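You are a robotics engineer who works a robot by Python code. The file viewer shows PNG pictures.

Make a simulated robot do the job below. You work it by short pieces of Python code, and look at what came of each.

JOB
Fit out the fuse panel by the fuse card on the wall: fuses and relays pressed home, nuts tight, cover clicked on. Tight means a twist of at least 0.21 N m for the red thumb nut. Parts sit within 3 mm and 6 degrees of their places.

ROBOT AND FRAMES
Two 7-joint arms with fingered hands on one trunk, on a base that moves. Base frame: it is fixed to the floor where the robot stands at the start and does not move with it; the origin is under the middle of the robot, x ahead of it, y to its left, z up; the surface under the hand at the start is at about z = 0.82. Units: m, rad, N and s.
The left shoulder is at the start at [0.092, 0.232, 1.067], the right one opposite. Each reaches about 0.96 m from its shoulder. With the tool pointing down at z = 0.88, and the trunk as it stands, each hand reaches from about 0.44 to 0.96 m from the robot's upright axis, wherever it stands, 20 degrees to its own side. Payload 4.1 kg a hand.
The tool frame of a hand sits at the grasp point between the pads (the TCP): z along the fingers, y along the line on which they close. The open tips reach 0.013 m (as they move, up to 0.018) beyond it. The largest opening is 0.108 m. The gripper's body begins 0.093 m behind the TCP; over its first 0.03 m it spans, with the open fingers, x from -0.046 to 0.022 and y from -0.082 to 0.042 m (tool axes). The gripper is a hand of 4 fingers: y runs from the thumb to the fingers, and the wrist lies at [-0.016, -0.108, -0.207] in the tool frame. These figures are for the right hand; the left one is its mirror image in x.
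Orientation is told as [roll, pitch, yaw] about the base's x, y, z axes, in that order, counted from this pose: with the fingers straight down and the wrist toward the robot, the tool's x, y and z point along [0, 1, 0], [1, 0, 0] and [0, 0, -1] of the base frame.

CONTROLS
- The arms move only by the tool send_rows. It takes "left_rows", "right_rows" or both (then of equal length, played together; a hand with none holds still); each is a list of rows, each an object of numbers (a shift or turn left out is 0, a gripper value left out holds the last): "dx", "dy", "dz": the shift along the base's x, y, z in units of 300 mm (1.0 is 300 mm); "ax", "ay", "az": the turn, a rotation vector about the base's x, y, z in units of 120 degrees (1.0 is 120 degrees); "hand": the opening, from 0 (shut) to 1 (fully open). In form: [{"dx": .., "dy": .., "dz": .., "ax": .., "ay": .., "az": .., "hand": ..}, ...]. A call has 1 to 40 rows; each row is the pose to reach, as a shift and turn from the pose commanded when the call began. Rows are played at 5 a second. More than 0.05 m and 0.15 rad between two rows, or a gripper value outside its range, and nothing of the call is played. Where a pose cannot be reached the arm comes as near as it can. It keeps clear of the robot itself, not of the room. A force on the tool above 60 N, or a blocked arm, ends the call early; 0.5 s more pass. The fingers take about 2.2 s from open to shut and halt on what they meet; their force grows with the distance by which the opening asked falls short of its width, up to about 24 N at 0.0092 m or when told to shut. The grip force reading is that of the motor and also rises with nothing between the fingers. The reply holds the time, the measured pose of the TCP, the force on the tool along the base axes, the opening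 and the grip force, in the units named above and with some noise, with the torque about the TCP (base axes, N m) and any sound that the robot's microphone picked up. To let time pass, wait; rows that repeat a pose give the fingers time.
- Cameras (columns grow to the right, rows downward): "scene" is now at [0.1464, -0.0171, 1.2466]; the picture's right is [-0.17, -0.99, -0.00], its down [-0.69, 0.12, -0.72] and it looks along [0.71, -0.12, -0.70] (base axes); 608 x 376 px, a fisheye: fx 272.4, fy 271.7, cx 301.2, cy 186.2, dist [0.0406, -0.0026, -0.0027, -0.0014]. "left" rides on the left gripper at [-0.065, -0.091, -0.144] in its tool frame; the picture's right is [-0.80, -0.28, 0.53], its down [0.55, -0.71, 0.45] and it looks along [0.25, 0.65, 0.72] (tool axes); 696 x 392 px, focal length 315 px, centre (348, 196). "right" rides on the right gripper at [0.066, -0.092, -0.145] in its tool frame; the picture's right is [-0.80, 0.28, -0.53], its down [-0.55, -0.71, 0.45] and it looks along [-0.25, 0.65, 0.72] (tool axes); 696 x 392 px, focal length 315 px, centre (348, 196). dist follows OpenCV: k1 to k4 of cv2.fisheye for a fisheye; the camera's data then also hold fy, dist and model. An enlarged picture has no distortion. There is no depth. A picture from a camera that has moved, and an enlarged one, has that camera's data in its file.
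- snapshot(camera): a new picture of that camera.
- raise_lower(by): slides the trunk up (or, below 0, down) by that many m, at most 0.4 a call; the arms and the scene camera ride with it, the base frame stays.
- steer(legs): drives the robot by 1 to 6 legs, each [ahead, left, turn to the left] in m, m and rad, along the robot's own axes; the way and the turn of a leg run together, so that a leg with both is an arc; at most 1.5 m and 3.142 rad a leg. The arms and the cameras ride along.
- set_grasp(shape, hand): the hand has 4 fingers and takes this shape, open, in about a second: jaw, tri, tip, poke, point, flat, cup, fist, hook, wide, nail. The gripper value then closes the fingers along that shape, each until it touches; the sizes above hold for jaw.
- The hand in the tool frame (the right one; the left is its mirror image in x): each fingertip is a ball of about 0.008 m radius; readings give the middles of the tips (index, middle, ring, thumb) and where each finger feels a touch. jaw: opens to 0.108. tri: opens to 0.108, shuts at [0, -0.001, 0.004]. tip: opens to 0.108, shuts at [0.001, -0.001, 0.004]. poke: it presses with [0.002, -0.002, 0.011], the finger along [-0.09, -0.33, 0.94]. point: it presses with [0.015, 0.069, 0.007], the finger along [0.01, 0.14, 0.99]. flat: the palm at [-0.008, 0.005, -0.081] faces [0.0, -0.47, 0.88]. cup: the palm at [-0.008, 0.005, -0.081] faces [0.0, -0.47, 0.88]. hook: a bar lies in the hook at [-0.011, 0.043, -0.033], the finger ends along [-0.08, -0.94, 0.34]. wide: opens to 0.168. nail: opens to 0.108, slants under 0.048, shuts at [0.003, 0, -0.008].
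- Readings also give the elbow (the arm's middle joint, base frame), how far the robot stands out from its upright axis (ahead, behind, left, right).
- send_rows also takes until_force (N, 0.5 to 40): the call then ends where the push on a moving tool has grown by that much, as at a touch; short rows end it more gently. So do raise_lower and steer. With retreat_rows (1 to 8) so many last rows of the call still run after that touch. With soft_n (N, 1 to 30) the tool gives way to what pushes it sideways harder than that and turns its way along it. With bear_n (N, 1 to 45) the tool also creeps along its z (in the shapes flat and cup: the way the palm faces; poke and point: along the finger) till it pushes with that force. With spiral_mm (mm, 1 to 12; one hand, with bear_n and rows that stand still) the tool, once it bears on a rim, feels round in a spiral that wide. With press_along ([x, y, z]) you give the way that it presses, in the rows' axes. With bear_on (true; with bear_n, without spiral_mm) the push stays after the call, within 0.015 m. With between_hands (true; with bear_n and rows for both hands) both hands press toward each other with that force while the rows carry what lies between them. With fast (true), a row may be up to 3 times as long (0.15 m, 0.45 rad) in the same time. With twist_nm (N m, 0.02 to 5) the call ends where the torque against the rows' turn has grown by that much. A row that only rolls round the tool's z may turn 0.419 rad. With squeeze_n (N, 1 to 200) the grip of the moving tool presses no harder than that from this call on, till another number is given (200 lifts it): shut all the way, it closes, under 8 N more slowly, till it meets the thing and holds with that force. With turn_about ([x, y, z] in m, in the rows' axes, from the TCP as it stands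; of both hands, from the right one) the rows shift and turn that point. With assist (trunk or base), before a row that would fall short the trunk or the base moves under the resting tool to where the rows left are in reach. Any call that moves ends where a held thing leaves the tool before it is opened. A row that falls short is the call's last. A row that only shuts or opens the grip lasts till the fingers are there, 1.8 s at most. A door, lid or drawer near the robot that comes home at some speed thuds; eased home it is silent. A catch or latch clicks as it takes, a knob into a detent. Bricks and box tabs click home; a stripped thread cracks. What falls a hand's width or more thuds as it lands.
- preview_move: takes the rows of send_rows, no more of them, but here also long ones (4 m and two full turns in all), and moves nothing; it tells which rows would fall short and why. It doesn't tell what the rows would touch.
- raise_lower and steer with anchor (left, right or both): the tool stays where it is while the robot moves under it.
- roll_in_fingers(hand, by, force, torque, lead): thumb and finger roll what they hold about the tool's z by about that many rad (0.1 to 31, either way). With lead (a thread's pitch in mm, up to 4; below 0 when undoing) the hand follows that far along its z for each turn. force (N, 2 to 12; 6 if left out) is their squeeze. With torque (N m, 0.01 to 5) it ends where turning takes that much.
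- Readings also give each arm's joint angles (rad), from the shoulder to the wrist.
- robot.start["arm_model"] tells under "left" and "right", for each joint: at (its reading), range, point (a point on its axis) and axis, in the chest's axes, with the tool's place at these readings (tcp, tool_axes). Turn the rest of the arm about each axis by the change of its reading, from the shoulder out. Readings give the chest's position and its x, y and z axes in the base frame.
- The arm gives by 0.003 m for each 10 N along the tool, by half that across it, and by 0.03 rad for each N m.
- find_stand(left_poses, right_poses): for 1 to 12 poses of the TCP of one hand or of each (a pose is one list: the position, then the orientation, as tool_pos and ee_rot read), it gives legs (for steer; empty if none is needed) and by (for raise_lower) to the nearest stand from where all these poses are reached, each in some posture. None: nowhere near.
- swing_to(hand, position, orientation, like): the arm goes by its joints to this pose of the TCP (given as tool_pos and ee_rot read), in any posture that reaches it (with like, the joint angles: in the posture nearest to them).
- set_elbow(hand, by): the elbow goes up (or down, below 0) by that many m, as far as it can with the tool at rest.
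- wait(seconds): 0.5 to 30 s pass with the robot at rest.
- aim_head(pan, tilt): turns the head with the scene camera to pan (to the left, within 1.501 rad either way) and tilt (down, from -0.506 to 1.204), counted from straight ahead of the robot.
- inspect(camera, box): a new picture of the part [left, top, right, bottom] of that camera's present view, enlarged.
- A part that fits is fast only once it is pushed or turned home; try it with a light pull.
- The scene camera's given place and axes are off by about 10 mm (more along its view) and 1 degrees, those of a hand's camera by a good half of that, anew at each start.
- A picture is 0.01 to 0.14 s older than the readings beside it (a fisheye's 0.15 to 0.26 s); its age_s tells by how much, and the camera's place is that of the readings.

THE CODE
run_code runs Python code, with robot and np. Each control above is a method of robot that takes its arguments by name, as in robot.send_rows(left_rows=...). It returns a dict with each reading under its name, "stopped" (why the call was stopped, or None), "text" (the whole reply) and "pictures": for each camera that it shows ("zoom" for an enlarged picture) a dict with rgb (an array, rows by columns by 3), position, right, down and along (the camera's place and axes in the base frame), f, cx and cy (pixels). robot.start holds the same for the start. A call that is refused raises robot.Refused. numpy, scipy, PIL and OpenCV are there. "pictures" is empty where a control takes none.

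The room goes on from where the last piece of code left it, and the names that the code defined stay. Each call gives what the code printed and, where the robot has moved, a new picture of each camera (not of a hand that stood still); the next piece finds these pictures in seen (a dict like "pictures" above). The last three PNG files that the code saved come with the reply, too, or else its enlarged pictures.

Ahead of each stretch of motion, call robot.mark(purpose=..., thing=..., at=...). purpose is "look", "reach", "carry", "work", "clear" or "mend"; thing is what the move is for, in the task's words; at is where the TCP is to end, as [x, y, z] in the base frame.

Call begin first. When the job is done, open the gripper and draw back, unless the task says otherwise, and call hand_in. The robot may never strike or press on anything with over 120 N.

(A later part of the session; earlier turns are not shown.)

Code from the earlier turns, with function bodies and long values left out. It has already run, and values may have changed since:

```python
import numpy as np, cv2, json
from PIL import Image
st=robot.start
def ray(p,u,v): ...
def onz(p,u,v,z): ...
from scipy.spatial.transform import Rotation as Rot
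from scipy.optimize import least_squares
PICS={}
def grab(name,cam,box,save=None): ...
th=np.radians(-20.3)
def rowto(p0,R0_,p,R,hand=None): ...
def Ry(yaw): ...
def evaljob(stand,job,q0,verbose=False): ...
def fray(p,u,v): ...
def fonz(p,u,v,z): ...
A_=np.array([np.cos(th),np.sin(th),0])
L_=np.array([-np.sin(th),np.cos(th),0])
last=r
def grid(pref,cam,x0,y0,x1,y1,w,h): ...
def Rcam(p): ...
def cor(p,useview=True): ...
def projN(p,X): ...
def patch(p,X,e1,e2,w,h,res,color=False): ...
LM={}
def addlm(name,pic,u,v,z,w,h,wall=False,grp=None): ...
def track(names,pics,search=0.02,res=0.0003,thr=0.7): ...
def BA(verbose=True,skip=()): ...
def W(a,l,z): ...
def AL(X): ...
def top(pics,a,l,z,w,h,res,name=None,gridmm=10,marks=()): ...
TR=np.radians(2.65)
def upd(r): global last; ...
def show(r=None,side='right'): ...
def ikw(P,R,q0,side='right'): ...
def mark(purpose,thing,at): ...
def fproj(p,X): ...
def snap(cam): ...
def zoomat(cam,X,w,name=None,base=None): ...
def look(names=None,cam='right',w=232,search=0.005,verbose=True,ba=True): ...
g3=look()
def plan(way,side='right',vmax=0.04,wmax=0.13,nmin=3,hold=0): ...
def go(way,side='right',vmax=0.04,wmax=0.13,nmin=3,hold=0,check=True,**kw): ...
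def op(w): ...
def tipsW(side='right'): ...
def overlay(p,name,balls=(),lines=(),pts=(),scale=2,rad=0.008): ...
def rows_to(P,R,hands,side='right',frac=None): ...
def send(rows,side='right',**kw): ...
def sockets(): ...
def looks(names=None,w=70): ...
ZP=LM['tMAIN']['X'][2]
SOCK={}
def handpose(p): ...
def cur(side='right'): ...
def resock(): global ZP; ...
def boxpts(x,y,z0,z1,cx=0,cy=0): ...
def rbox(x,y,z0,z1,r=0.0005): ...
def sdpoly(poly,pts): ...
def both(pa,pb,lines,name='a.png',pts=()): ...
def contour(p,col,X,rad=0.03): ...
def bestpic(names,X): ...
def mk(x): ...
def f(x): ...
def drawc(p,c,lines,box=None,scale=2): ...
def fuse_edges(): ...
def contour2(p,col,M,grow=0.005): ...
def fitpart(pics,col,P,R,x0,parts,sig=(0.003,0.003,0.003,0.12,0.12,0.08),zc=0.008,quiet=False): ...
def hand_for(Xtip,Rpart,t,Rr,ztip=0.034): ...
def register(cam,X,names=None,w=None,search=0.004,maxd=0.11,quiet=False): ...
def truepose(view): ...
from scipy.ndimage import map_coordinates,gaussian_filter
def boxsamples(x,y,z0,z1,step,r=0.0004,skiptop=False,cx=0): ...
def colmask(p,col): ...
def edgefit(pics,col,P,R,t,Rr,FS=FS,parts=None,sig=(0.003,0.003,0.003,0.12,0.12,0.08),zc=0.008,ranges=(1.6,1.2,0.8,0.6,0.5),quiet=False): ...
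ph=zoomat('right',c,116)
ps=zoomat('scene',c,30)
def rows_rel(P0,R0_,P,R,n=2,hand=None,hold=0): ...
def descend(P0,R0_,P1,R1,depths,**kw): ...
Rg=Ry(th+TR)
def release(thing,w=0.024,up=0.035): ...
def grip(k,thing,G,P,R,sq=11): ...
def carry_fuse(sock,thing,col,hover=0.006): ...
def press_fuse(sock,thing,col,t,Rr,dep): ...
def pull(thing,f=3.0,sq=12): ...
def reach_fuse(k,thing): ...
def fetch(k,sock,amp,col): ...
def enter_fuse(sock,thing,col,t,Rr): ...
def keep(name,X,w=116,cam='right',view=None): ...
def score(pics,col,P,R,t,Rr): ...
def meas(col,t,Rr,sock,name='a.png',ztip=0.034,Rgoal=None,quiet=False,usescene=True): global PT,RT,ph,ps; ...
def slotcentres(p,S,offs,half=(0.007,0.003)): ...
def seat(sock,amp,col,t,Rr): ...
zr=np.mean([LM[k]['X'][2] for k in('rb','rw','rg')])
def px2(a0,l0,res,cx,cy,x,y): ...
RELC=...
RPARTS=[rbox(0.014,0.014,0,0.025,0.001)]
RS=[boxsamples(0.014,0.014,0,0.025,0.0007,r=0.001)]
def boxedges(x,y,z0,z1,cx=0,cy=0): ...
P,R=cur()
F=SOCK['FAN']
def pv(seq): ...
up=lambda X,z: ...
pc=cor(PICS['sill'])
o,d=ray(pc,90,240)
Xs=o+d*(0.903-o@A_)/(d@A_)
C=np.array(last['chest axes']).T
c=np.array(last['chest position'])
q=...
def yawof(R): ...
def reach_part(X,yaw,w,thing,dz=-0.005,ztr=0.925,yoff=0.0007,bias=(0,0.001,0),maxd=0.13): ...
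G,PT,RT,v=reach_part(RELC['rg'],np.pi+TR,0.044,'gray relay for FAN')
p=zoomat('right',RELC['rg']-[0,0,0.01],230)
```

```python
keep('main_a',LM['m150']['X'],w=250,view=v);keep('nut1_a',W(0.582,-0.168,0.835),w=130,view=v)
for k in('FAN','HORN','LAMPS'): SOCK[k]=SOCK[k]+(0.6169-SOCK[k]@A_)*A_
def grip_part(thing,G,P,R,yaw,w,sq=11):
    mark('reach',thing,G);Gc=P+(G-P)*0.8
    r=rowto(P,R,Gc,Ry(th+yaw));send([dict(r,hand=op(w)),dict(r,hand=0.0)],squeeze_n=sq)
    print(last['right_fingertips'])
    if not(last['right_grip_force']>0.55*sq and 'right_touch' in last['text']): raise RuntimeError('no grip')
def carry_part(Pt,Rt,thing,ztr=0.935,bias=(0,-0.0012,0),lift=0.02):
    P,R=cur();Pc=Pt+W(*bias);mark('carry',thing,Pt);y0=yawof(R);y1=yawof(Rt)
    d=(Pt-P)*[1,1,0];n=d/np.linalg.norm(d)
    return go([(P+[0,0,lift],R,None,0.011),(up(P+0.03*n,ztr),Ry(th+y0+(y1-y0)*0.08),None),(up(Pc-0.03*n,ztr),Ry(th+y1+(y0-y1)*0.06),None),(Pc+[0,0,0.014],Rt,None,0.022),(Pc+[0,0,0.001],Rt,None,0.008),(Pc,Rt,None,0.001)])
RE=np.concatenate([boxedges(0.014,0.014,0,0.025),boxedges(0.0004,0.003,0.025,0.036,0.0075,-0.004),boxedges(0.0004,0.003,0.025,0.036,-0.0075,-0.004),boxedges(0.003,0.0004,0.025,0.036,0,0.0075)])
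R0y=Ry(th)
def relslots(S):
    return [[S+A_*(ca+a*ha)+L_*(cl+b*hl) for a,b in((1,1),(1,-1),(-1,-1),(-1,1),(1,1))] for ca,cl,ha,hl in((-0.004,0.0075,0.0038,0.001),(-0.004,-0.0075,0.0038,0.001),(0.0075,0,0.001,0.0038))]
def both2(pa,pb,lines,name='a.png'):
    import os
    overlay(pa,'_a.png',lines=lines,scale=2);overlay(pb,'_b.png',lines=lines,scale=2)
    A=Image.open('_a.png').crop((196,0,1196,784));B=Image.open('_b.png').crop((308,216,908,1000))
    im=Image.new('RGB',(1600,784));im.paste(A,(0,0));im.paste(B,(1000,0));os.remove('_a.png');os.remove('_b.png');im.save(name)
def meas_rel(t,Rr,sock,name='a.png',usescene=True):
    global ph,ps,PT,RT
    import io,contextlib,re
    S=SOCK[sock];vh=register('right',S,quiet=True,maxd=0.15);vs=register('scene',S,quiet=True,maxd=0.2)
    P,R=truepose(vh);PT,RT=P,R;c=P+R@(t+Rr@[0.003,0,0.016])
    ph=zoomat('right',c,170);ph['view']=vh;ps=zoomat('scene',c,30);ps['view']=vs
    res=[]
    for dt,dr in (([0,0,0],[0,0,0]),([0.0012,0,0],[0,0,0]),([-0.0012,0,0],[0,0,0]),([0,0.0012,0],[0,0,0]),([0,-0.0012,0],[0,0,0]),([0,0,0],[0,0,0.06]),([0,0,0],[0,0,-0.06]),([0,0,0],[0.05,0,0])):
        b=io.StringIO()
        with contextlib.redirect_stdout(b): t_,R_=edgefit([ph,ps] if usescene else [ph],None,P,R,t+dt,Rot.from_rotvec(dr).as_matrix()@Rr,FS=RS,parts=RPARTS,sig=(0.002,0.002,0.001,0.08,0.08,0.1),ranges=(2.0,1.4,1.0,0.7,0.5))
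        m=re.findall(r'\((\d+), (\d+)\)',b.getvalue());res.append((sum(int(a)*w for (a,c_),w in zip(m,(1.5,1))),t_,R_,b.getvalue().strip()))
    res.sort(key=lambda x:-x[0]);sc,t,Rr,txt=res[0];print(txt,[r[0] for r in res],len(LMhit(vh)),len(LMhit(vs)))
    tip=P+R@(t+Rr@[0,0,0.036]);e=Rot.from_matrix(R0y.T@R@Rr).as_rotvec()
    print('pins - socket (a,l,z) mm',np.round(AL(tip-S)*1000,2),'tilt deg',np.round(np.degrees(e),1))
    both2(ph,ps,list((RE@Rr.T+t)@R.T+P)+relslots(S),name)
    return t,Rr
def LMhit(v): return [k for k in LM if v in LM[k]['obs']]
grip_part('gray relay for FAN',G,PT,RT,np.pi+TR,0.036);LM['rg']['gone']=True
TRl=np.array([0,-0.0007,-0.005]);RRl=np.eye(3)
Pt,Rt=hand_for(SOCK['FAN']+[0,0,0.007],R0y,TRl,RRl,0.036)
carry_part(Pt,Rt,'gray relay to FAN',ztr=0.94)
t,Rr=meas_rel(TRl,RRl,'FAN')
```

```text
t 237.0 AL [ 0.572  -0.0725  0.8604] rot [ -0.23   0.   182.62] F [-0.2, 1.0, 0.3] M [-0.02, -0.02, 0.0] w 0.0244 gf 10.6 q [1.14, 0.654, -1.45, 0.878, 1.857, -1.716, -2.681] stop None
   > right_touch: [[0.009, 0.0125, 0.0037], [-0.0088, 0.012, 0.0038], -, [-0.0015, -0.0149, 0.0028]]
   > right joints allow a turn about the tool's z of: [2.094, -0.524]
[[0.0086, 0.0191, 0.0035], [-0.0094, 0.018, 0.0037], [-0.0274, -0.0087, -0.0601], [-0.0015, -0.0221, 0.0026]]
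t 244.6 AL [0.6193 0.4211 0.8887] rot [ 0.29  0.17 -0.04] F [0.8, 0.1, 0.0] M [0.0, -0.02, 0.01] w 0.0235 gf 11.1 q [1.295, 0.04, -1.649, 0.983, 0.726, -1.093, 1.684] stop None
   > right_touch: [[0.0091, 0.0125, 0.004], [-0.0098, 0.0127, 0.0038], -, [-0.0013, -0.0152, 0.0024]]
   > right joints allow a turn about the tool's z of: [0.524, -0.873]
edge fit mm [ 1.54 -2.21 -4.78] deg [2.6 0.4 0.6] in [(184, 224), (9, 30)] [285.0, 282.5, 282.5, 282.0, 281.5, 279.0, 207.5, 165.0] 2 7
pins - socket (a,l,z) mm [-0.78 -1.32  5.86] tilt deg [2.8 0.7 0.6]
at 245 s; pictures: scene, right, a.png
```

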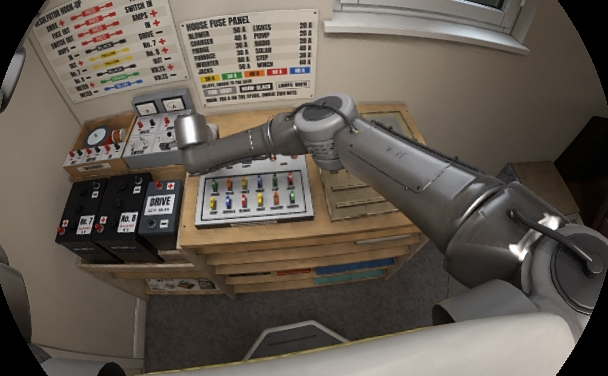

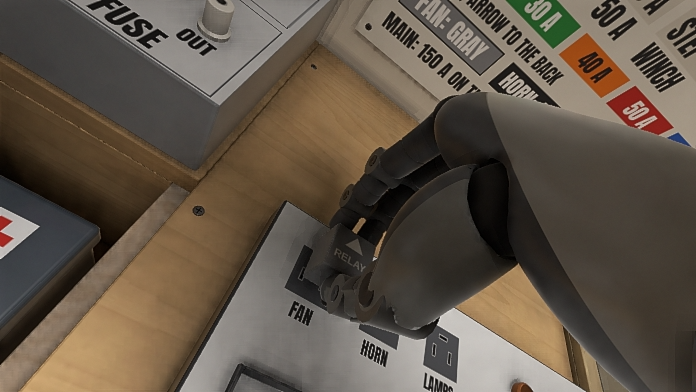

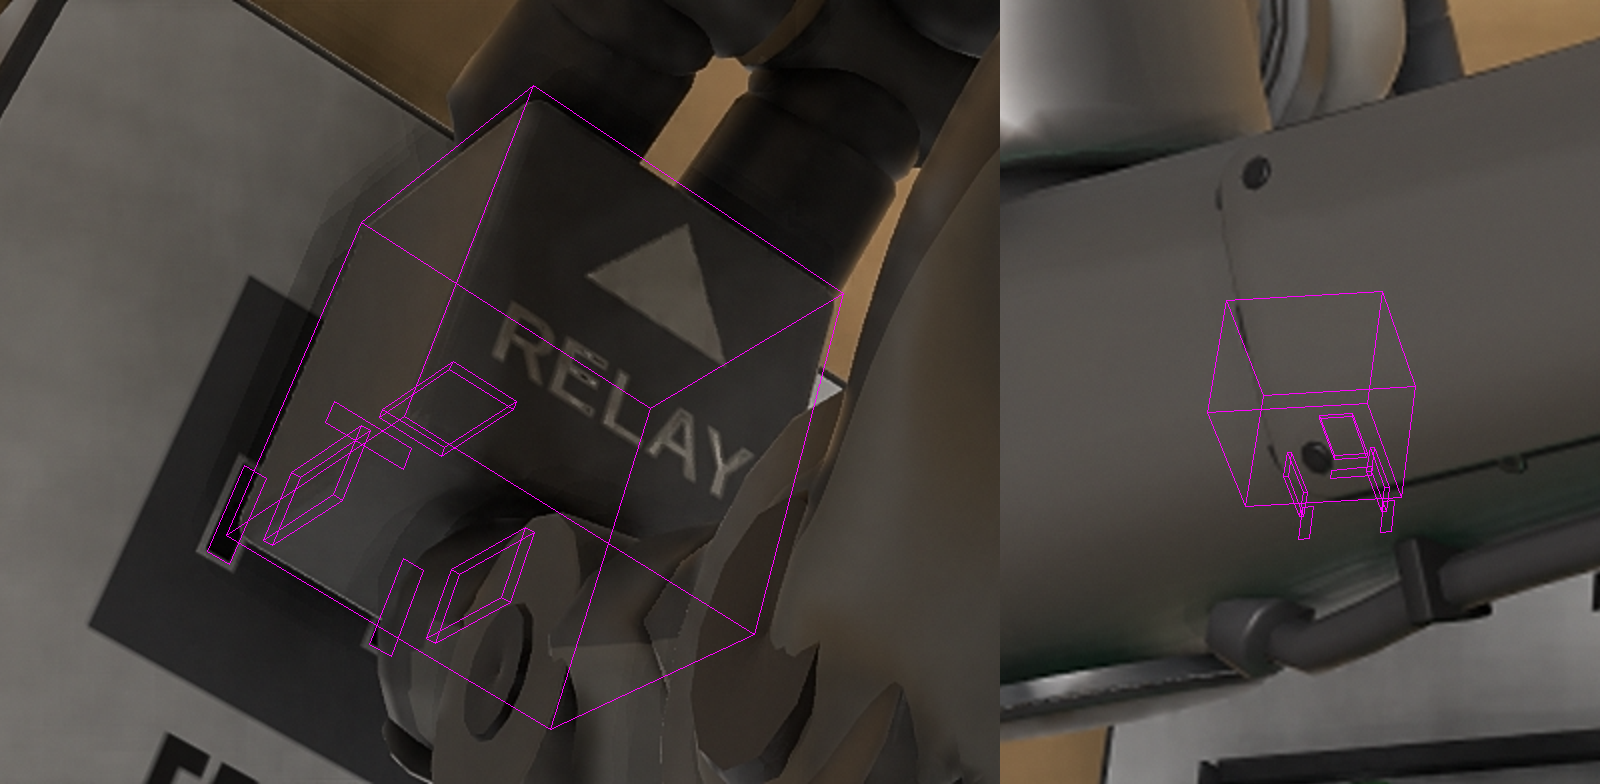

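```python
pre=p
Pp,Rp_=truepose(pre['view']);Rrel=Ry(th+np.pi+TR)
t_true=Rp_.T@(RELC['rg']-Pp);R_true=Rp_.T@Rrel
print('true',t_true*1000,np.degrees(Rot.from_matrix(R_true).as_rotvec()))
_=edgefit([pre],None,Pp,Rp_,t_true,R_true,FS=RS,parts=RPARTS,sig=(0.002,0.002,0.002,0.08,0.08,0.1),ranges=(1.0,0.7,0.5))
def labelfit(pref,Xref,Rref,pnow,P,R,t,Rr,half=(0.0115,0.0115),sig=(0.003,0.003,0.003,0.01,0.01,0.1),res=0.00015):
    gx,gy=np.meshgrid(np.arange(-half[0],half[0],res),np.arange(-half[1],half[1],res));B=np.c_[gx.ravel(),gy.ravel(),np.zeros(gx.size)]
    def samp(p,X,s):
        g=gaussian_filter(np.log(cv2.cvtColor(p['rgb'],cv2.COLOR_RGB2GRAY).astype(float)+8),s*0.001*p['f']/np.linalg.norm(X.mean(0)-p['position']))
        return g
    pr=cor(pref);pn=cor(pnow);Xr=B@Rref.T+Xref
    x=np.r_[t,Rot.from_matrix(Rr).as_rotvec()];x0=x.copy()
    for s in (0.6,0.3,0.15):
        gr=samp(pr,Xr,s);gn=samp(pn,P[None],s);uv=projN(pr,Xr)-0.5
        hp=lambda I:(lambda J:(J-gaussian_filter(J,0.002/res)).ravel())(I.reshape(gx.shape))
        T=hp(map_coordinates(gr,[uv[:,1],uv[:,0]],order=1));T/=T.std()
        def f(x):
            uv=projN(pn,(B@Rot.from_rotvec(x[3:]).as_matrix().T+x[:3])@R.T+P)-0.5
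            I=hp(map_coordinates(gn,[uv[:,1],uv[:,0]],order=1));r=I/I.std()-T
            return np.r_[0.15*r/np.sqrt(np.sqrt(1+r**2)),(x-x0)/sig]
        sol=least_squares(f,x,x_scale=[.001]*3+[.05]*3,diff_step=None);x=sol.x
    print('label fit',np.round(x[:3]*1000,2),np.round(np.degrees(x[3:]),1),'rms',round(float(np.sqrt(np.mean(sol.fun[:-6]**2))/0.15),2))
    return x[:3],Rot.from_rotvec(x[3:]).as_matrix()
te,Re=edgefit([ph],None,PT,RT,t,Rr,FS=RS,parts=RPARTS,sig=(0.002,0.002,0.002,0.08,0.08,0.1),ranges=(1.0,0.7,0.5))
tl,Rl=labelfit(pre,RELC['rg'],Rrel,ph,PT,RT,te,Re)
tl2,Rl2=labelfit(pre,RELC['rg'],Rrel,ph,PT,RT,te,Re,sig=(0.003,0.003,0.003,0.1,0.1,0.1))
for a,b in((te,Re),(tl,Rl),(tl2,Rl2)): print(np.round(AL(PT+RT@(a+b@[0,0,0.036])-SOCK['FAN'])*1000,2))
ph2=dict(ph);ph2['rgb']=np.clip((ph['rgb']/255.)**0.6*255*1.2,0,255).astype(np.uint8)
overlay(ph2,'a.png',lines=list((RE@Rl.T+tl)@RT.T+PT)+relslots(SOCK['FAN']))
```

```text
true [ 2.5883 -1.6837 -5.5313] [0.4755 0.2629 0.0006]
edge fit mm [ 2.48 -1.39 -5.77] deg [2.3 1.  0.4] in [(217, 272)]
edge fit mm [ 1.54 -2.21 -4.79] deg [2.6 0.4 0.6] in [(182, 227)]
label fit [ 1.35 -2.15 -4.21] [2.  0.3 0.4] rms 0.38
label fit [ 1.15 -1.86 -3.78] [1.4 0.2 0.3] rms 0.38
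[-0.81 -1.32  5.87]
[-0.37 -1.59  5.27]
[ 0.3  -1.84  4.82]
at 245 s; pictures: a.png
```

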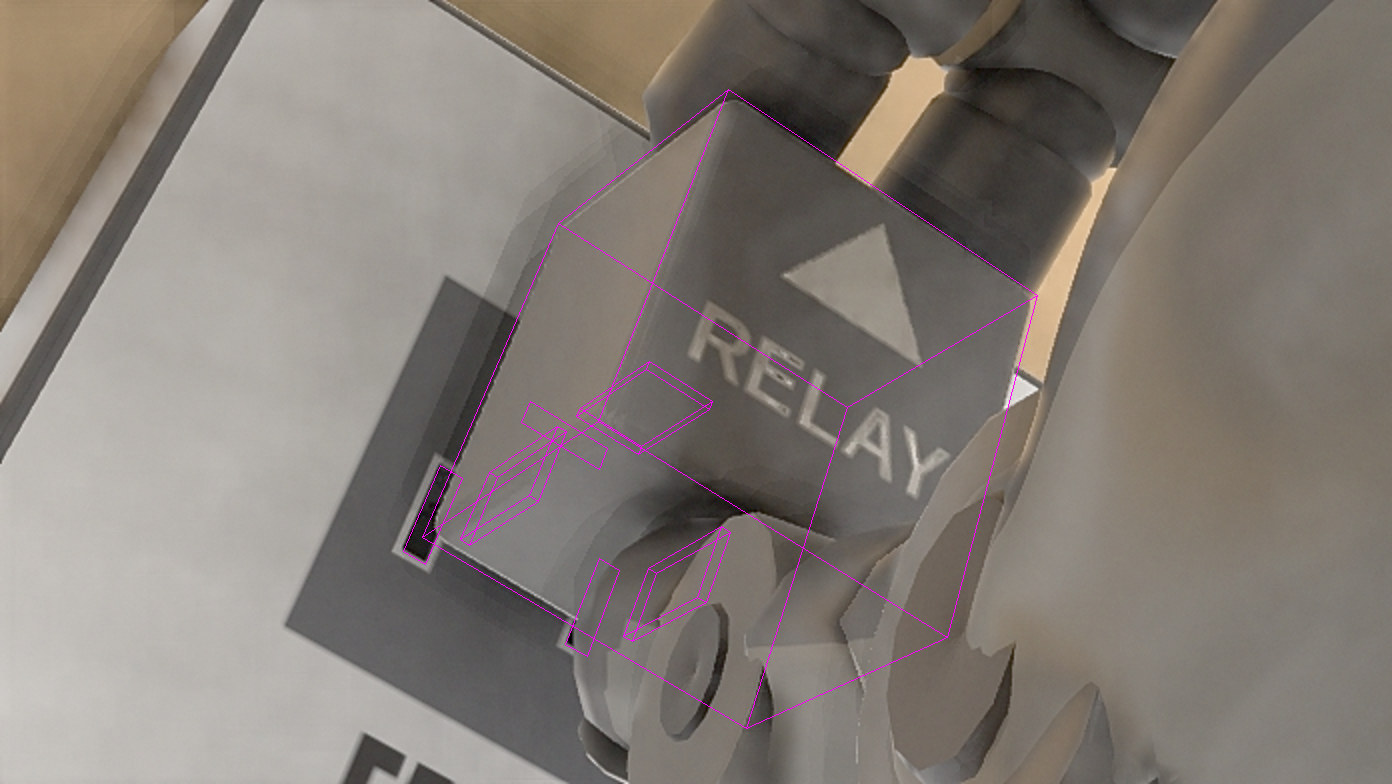

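```python
def enter_rel(sock,thing,t,Rr):
    S=SOCK[sock];Pt,Rt=hand_for(S+[0,0,0.002],R0y,t,Rr,0.036)
    Pt[2]=min(Pt[2],PT[2]);Pt[:2]=PT[:2]+(Pt-PT)[:2]*0.85
    mark('work',thing,Pt-[0,0,0.013])
    rows=[rowto(PT,RT,Pt-[0,0,d],Rt) for d in [0,0.002,0.004,0.006,0.008,0.0105]]
    if Rot.from_matrix(Rt@RT.T).magnitude()>0.06: rows=[{k:v*0.6 for k,v in rows[0].items()}]+rows
    send(rows,until_force=5)
def meas_rel2(t,Rr,sock,ref,name='a.png'):
    global ph,PT,RT
    S=SOCK[sock];vh=register('right',S,quiet=True,maxd=0.17)
    P,R=truepose(vh);PT,RT=P,R;c=P+R@(t+Rr@[0.003,0,0.016])
    ph=zoomat('right',c,170);ph['view']=vh
    tl,Rl=labelfit(*ref,ph,P,R,t,Rr,sig=(0.003,0.003,0.003,0.1,0.1,0.1))
    te,Re=edgefit([ph],None,P,R,tl,Rl,FS=RS,parts=RPARTS,sig=(0.002,0.002,0.002,0.08,0.08,0.1),ranges=(1.0,0.7,0.5))
    for a,b in((tl,Rl),(te,Re)): print('pins - socket',np.round(AL(P+R@(a+b@[0,0,0.036])-S)*1000,2),'tilt',np.round(np.degrees(Rot.from_matrix(R0y.T@R@b).as_rotvec()),1),LMhit(vh))
    t=0.7*tl+0.3*te;Rr=Rot.from_rotvec(0.7*Rot.from_matrix(Rl).as_rotvec()+0.3*Rot.from_matrix(Re).as_rotvec()).as_matrix()
    p2=dict(ph);p2['rgb']=np.clip((ph['rgb']/255.)**0.7*255*1.1,0,255).astype(np.uint8)
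    overlay(p2,name,lines=list((RE@Rr.T+t)@R.T+P)+relslots(S))
    return t,Rr,(P+R@(t+Rr@[0,0,0.036])-S)[2]
REF=(pre,RELC['rg'],Rrel)
t=(tl+tl2)/2;Rr=Rot.from_rotvec(np.radians([1.6,0.25,0.35])).as_matrix()
enter_rel('FAN','gray relay into FAN',t,Rr)
t,Rr,dep=meas_rel2(t,Rr,'FAN',REF)
```

```text
t 246.5 AL [0.6179 0.4223 0.8792] rot [-0.11 -1.32  0.36] F [0.1, -0.3, -0.3] M [-0.01, -0.01, -0.02] w 0.0226 gf 10.4 q [1.279, 0.024, -1.665, 0.967, 0.679, -1.087, 1.707] stop stopped in row 6 (right hand): the force on the tool changed by as much as was asked; the commanded pose now lies on the row's line, as far along as the tool got
   > right_touch: [[0.0088, 0.0135, 0.0036], [-0.0098, 0.0131, 0.0039], -, [-0.0004, -0.0144, 0.0024]]
   > right joints allow a turn about the tool's z of: [0.349, -0.873]
   > stopped in row 6 (right hand): the force on the tool changed by as much as was asked; the commanded pose now lies on the row's line, as far along as the tool got
label fit [ 1.15 -2.05 -3.45] [ 1.  -0.2  0.2] rms 0.37
edge fit mm [ 1.53 -2.43 -4.47] deg [2.  0.2 0.5] in [(176, 216)]
pins - socket [-0.26  0.26 -3.85] tilt [-0.5 -0.3 -0.1] ['tHORN']
pins - socket [-1.28  0.93 -2.85] tilt [0.5 0.1 0.2] ['tHORN']
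at 247 s; pictures: scene, right, a.png
```

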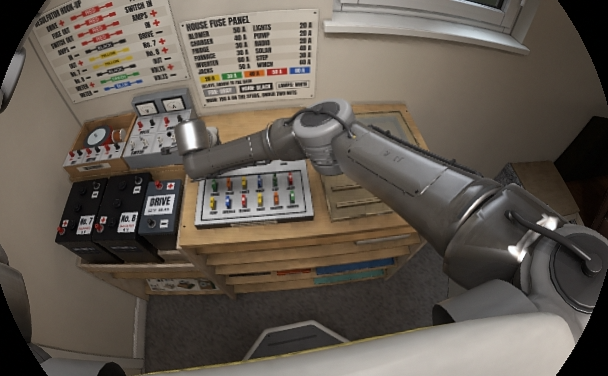

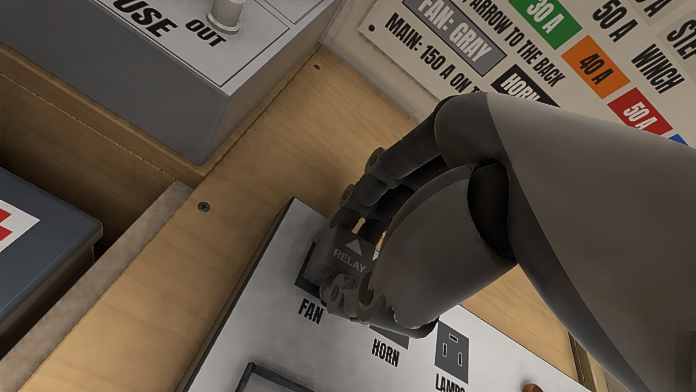

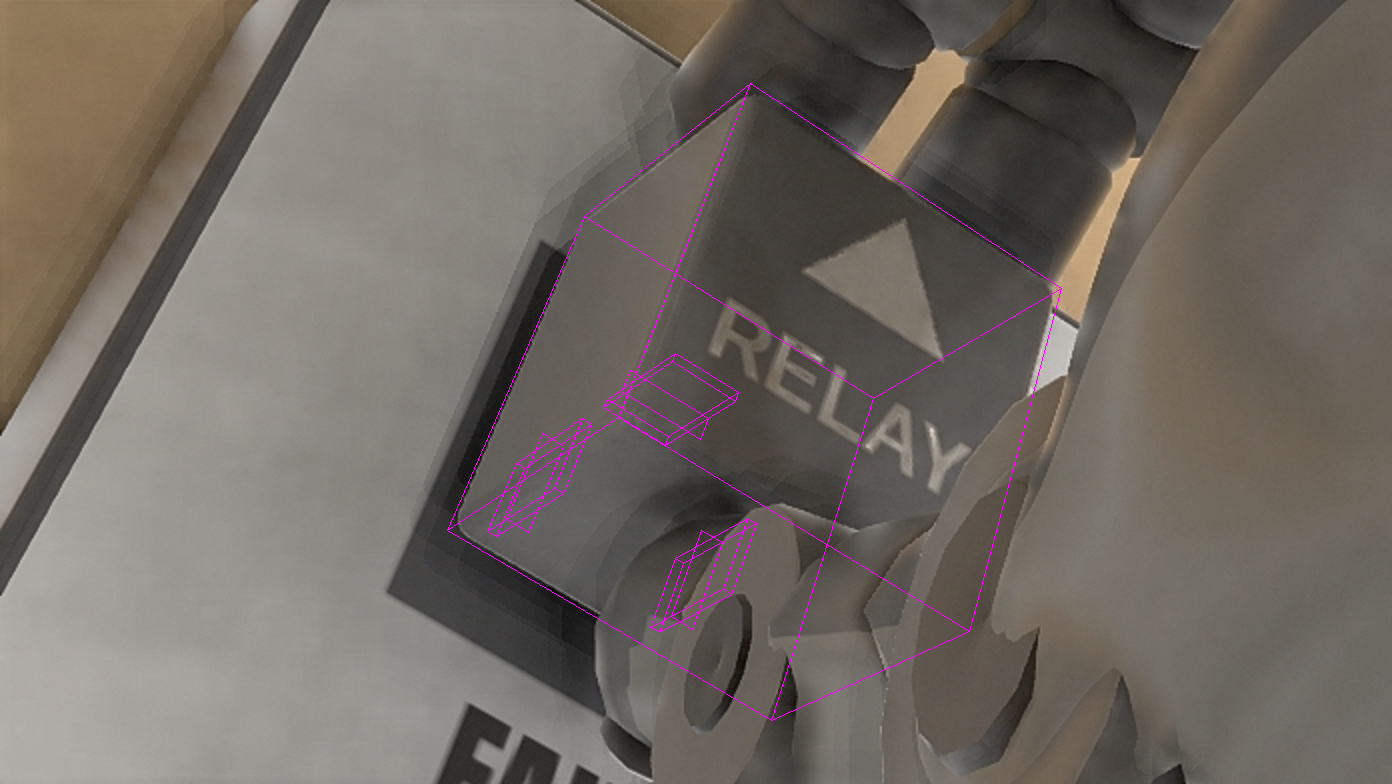

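```python
def press_rel(thing,left,f=26,extra=0.011):
    mark('work',thing,PT-[0,0,left])
    ds=np.linspace(0,left+extra,8)[1:]
    r=send([dict(dz=float(-d/0.3),hand=0.0) for d in ds],until_force=f,squeeze_n=24)
    return 'snap' in r['text'] or 'click' in r['text']
ok=press_rel('gray relay into FAN',0.007)
if ok: pull('gray relay in FAN',f=2.5)
t,Rr,dep=meas_rel2(t,Rr,'FAN',REF)
```

```text
t 248.5 AL [0.618  0.4219 0.8714] rot [-0.17 -1.6   0.3 ] F [-4.2, 1.4, 18.5] M [0.07, 0.13, 0.04] w 0.0217 gf 24.2 q [1.262, 0.002, -1.669, 0.913, 0.674, -1.059, 1.693] stop None
   > right_touch: [[0.0097, 0.0123, 0.0041], [-0.0082, 0.0124, 0.005], -, [-0.0013, -0.0161, 0.0028]]
   > right joints allow a turn about the tool's z of: [0.349, -0.873]
   > heard: snap
t 249.6 AL [0.6187 0.423  0.8752] rot [-0.23 -1.38  0.3 ] F [0.8, 0.6, -1.6] M [-0.01, 0.04, 0.03] w 0.0217 gf 11.6 q [1.265, 0.014, -1.662, 0.944, 0.668, -1.077, 1.698] stop None
   > right_touch: [[0.0093, 0.0137, 0.0042], [-0.0106, 0.0134, 0.0047], -, [-0.0018, -0.0148, 0.0033]]
   > right joints allow a turn about the tool's z of: [0.349, -0.873]
label fit [ 1.07 -1.74 -3.28] [ 1.5 -0.1 -0.3] rms 0.36
edge fit mm [ 1.52 -2.21 -4.35] deg [ 2.4  0.3 -0.2] in [(180, 207)]
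pins - socket [  0.4   -0.37 -11.32] tilt [ 0.1 -0.3 -0.6] ['tHORN']
pins - socket [ -0.67   0.37 -10.26] tilt [ 1.   0.1 -0.5] ['tHORN']
at 250 s; pictures: scene, right, a.png
```

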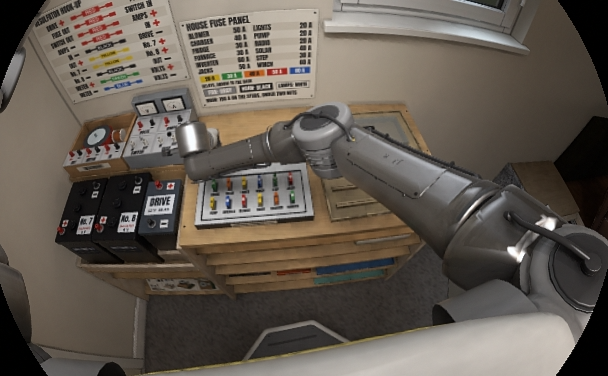

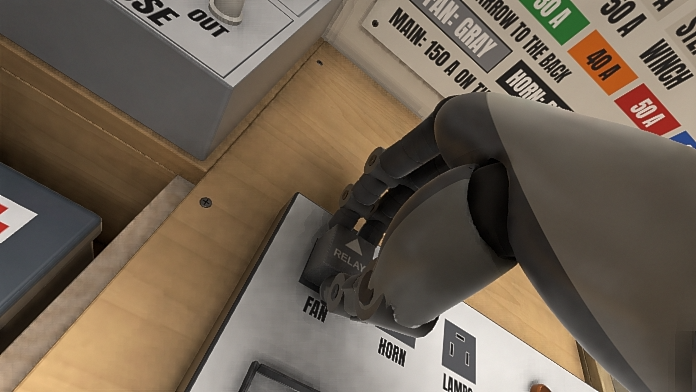

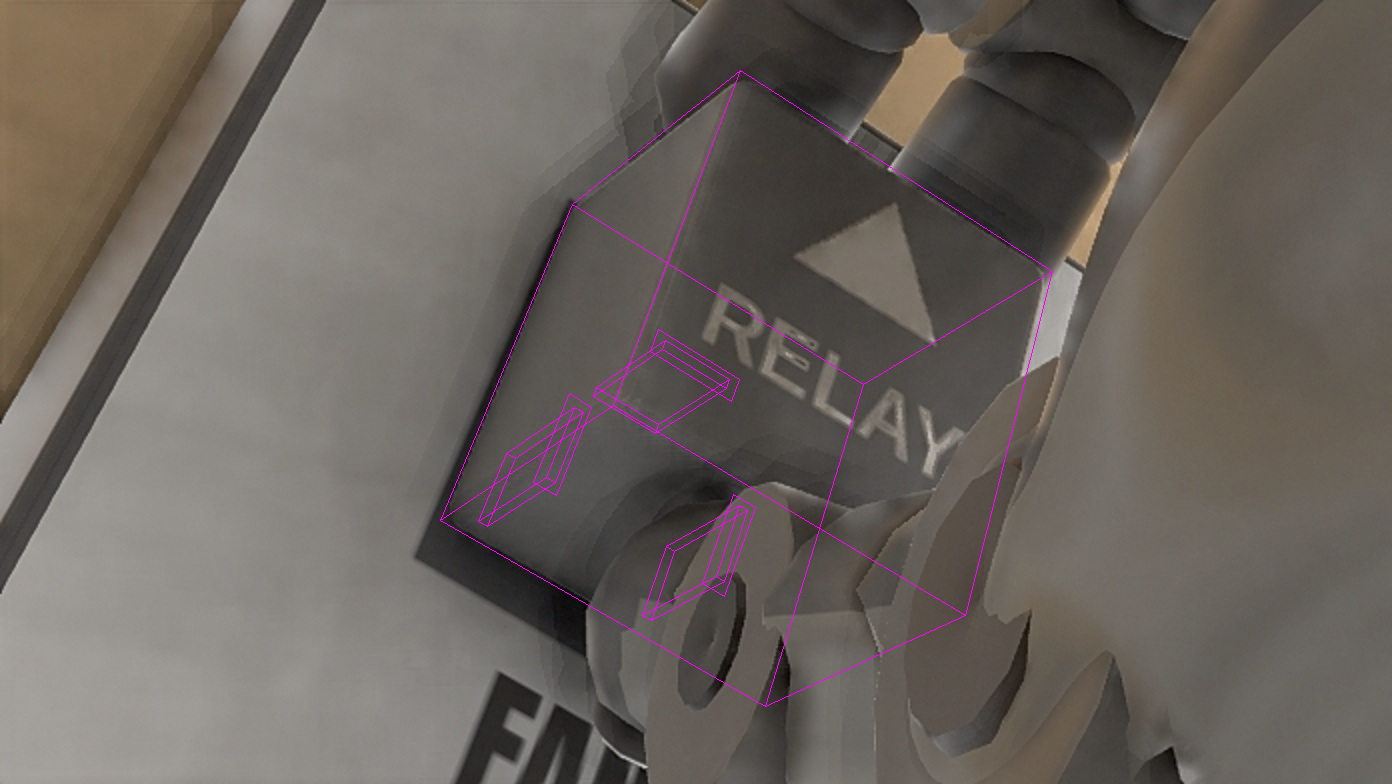

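```python
def release(thing,w=0.024,up=0.035,w0=None):
    P,R=cur();mark('clear',thing,P+[0,0,up]);w0=w0 or (last['right_gripper_width']+0.004+w)/2
    rows=[dict(dz=-0.001/0.3,hand=op(w0)),dict(dz=0.0,hand=op(w)),dict(dz=0.2*up/0.3,hand=op(w)),dict(dz=0.6*up/0.3,hand=op(w)),dict(dz=up/0.3,hand=op(w))]
    return send(rows)
release('gray relay in FAN',w=0.042)
G,PT,RT,v=reach_part(RELC['rb'],TR,0.044,'black relay for HORN',maxd=0.2)
pre=zoomat('right',RELC['rb']-[0,0,0.01],200);pre['view']=v;REF=(pre,RELC['rb'],Ry(th+TR))
overlay(pre,'b.png',lines=boxedges(0.014,0.014,0,0.025)@Rg.T+RELC['rb'])
if np.abs(G-PT).max()>0.005: raise RuntimeError('off')
grip_part('black relay for HORN',G,PT,RT,TR,0.036);LM['rb']['gone']=True
TRl=np.array([0.0005,-0.0017,-0.0042]);RRl=Rot.from_rotvec(np.radians([1.4,0,0])).as_matrix()
Pt,Rt=hand_for(SOCK['HORN']+[0,0,0.006],R0y,TRl,RRl,0.036)
carry_part(Pt,Rt,'black relay to HORN',ztr=0.94,bias=(0,-0.0005,0))
t,Rr,dep=meas_rel2(TRl,RRl,'HORN',REF)
```

```text
t 251.1 AL [0.6185 0.4217 0.9093] rot [-0.06 -1.55  0.25] F [0.2, -0.4, -0.6] M [0.04, -0.01, -0.02] w 0.0417 gf 0.0 q [1.316, 0.07, -1.637, 1.058, 0.695, -1.141, 1.709] stop None
   > right joints allow a turn about the tool's z of: [0.524, -1.047]
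t 255.2 AL [0.5653 0.0421 0.8582] rot [0.23 0.   2.71] F [0.1, 0.4, -0.5] M [-0.02, -0.02, 0.0] w 0.043 gf 0.0 q [0.986, 0.974, -1.665, 1.831, 0.298, -0.948, 1.756] stop None
   > right joints allow a turn about the tool's z of: [1.92, -6.283]
right104 3 marks [-0.5 -0.8  0.6  0.3 -0.7 -0.1] rms mm 0.05
grasp error tool mm [-1.09  1.93 -0.61]
t 256.7 AL [0.5675 0.0406 0.8595] rot [-0.17  0.17  2.88] F [1.1, 0.3, 1.8] M [-0.01, -0.01, -0.02] w 0.0246 gf 11.1 q [0.993, 0.97, -1.667, 1.829, 0.307, -0.955, 1.747] stop None
   > right_touch: [[0.0087, 0.0137, 0.0037], [-0.0089, 0.0138, 0.0038], -, [-0.0005, -0.0138, 0.0035]]
   > right joints allow a turn about the tool's z of: [1.92, -6.283]
[[0.0081, 0.0193, 0.0038], [-0.0084, 0.0198, 0.0046], [-0.0274, -0.0066, -0.0613], [-0.0006, -0.0199, 0.0032]]
t 261.3 AL [0.6201 0.3678 0.8887] rot [-0.06 -1.43  0.02] F [0.0, 0.3, -0.5] M [0.03, -0.03, 0.02] w 0.0229 gf 11.2 q [1.255, 0.201, -1.644, 1.204, 0.618, -1.143, 1.749] stop None
   > right_touch: [[0.0094, 0.014, 0.0041], [-0.0094, 0.014, 0.0044], -, [-0.0011, -0.0132, 0.0034]]
   > right joints allow a turn about the tool's z of: [0.873, -1.047]
label fit [-0.98 -0.55 -4.4 ] [1.  0.5 0.1] rms 0.41
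edge fit mm [-0.34 -0.67 -5.17] deg [ 3.9 -0.4  1.3] in [(205, 253)]
pins - socket [ 2.73 -0.91  5.72] tilt [-0.5  0.5 -0.1] ['tFAN', 'tHORN', 'tLAMPS']
pins - socket [ 0.79 -0.78  6.51] tilt [ 2.4 -0.4  1.2] ['tFAN', 'tHORN', 'tLAMPS']
at 261 s; pictures: scene, right, b.png, a.png
```

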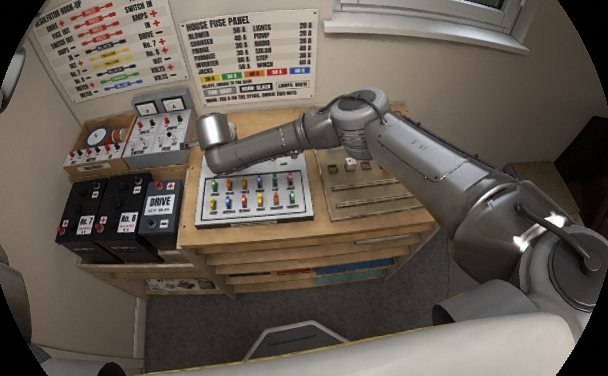

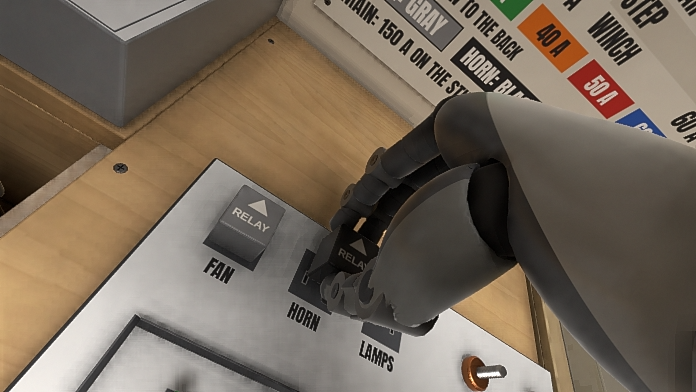

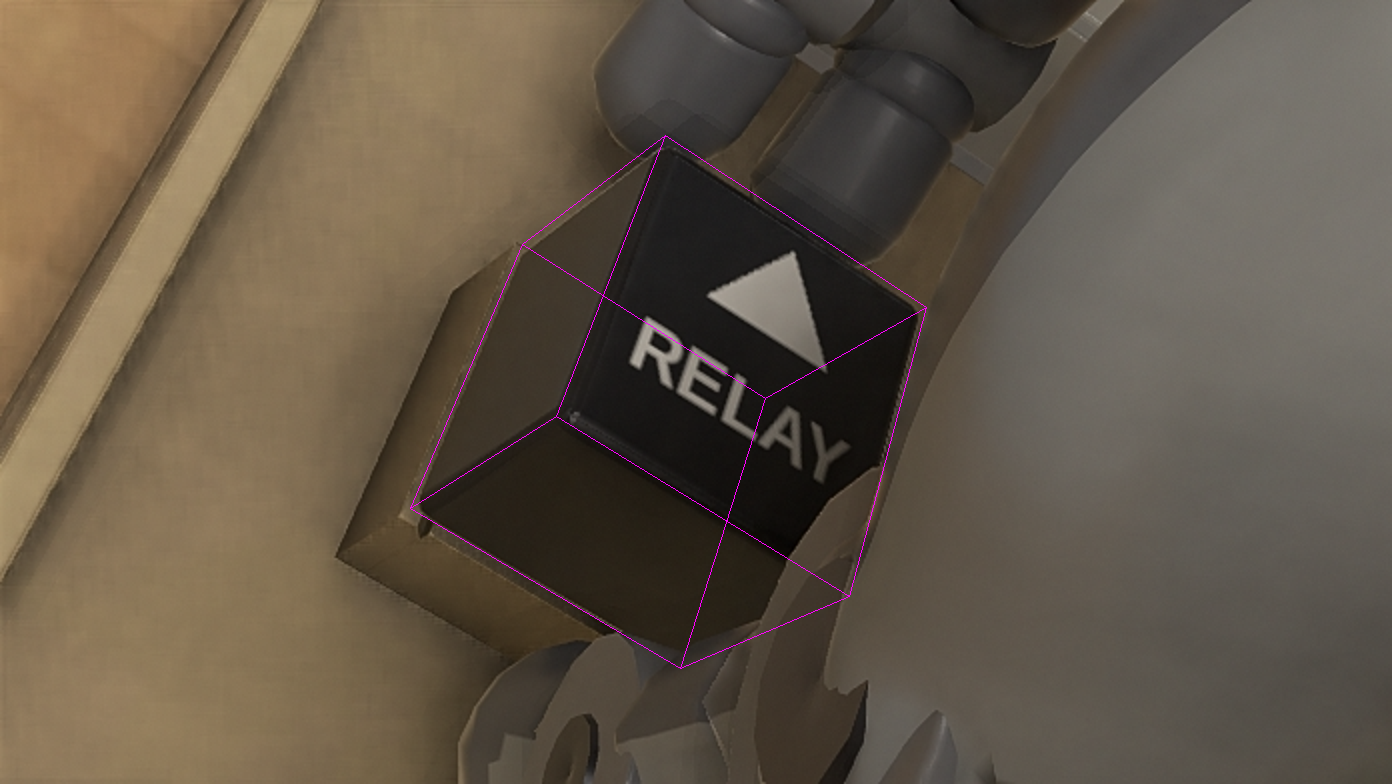

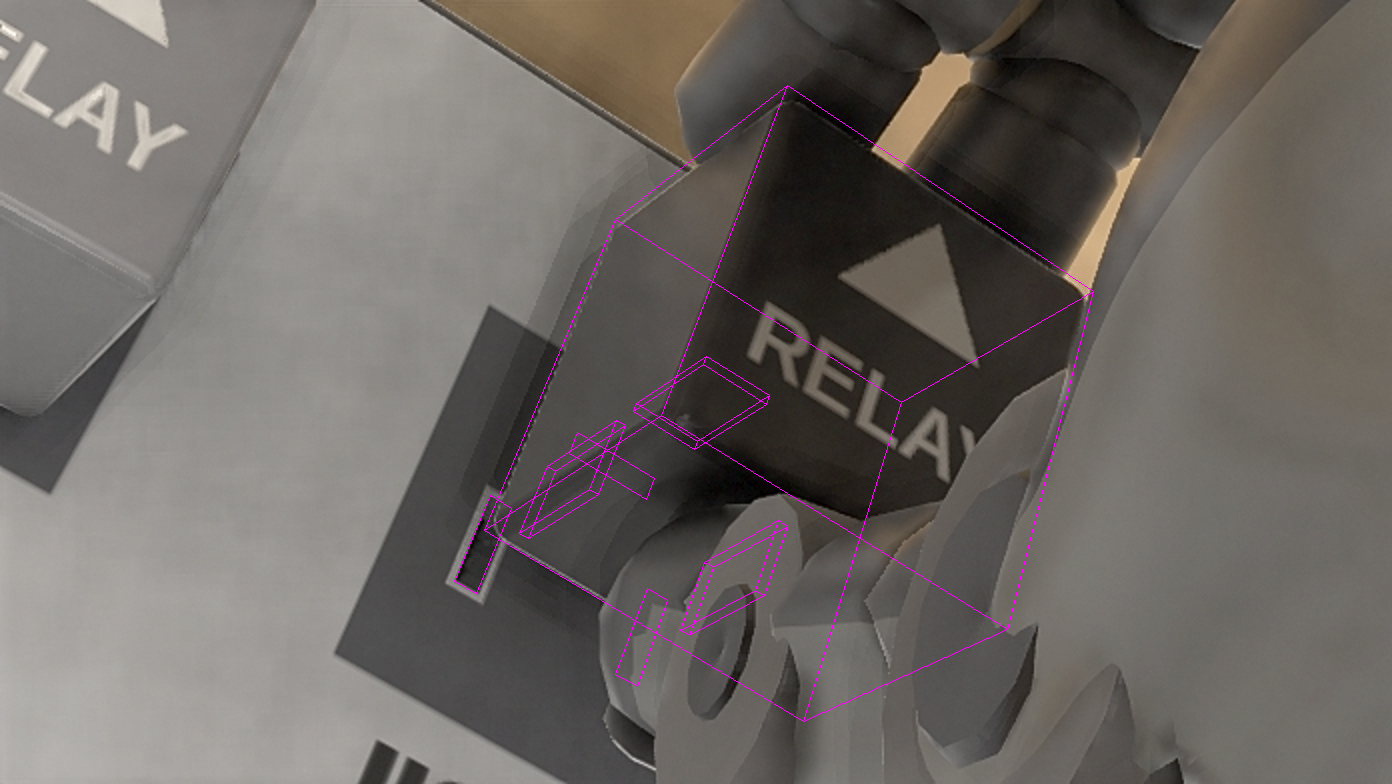

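```python
def seat_rel(sock,name,t,Rr):
    enter_rel(sock,f'{name} relay into {sock}',t,Rr)
    t,Rr,dep=meas_rel2(t,Rr,sock,REF)
    if dep>-0.0022: raise RuntimeError('not entered')
    if not press_rel(f'{name} relay into {sock}',0.011+dep,extra=0.010): raise RuntimeError('no snap')
    pull(f'{name} relay in {sock}',f=3.2)
    t,Rr,dep=meas_rel2(t,Rr,sock,REF)
    if dep>-0.0098: raise RuntimeError('not flush')
    return t,Rr
t,Rr=seat_rel('HORN','black',t,Rr)
```

```text
t 263.1 AL [0.6179 0.3687 0.8793] rot [-0.11 -1.72  0.13] F [-0.4, 0.2, -1.4] M [0.08, 0.01, 0.0] w 0.0226 gf 11.4 q [1.25, 0.19, -1.669, 1.192, 0.607, -1.129, 1.77] stop stopped in row 6 (right hand): the force on the tool changed by as much as was asked; the commanded pose now lies on the row's line, as far along as the tool got
   > right_touch: [[0.0098, 0.0132, 0.0034], [-0.0101, 0.0133, 0.0037], -, [-0.0009, -0.0142, 0.004]]
   > right joints allow a turn about the tool's z of: [0.873, -1.047]
   > stopped in row 6 (right hand): the force on the tool changed by as much as was asked; the commanded pose now lies on the row's line, as far along as the tool got
label fit [-1.07 -0.62 -4.13] [ 1.7  1.3 -0.6] rms 0.42
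edge fit mm [-0.26 -1.17 -5.27] deg [4.  0.5 0.6] in [(190, 244)]
pins - socket [ 0.65 -0.18 -4.59] tilt [-0.3  1.2 -0.8] ['tFAN', 'tHORN', 'tLAMPS']
pins - socket [-1.38  0.14 -3.46] tilt [2.  0.4 0.5] ['tFAN', 'tHORN', 'tLAMPS']
t 265.1 AL [0.6184 0.369  0.8716] rot [-0.11 -2.18  0.25] F [-1.8, -0.1, 14.9] M [0.04, 0.11, 0.01] w 0.0216 gf 24.2 q [1.234, 0.173, -1.67, 1.152, 0.595, -1.108, 1.763] stop None
   > right_touch: [[0.0086, 0.0137, 0.0041], [-0.0082, 0.0126, 0.0046], -, [-0.0013, -0.015, 0.0035]]
   > right joints allow a turn about the tool's z of: [0.698, -1.047]
   > heard: snap
t 266.1 AL [0.6179 0.3691 0.8737] rot [-0.23 -1.78  0.13] F [1.4, 2.7, -2.8] M [-0.02, 0.02, 0.0] w 0.0227 gf 12.3 q [1.236, 0.183, -1.665, 1.175, 0.595, -1.124, 1.765] stop None
   > right_touch: [[0.0095, 0.014, 0.0043], [-0.0107, 0.0142, 0.0036], -, [-0.0012, -0.0138, 0.003]]
   > right joints allow a turn about the tool's z of: [0.698, -1.047]
label fit [-0.61 -0.36 -4.44] [ 1.7  0.2 -0.5] rms 0.4
edge fit mm [ 0.06 -0.77 -5.33] deg [ 3.6 -0.4  0.7] in [(192, 240)]
pins - socket [  0.48  -0.1  -10.73] tilt [-0.2 -0.  -0.6] ['tFAN', 'tLAMPS']
pins - socket [-1.14  0.18 -9.83] tilt [ 1.6 -0.7  0.6] ['tFAN', 'tLAMPS']
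at 266 s; pictures: scene, right, a.png
```

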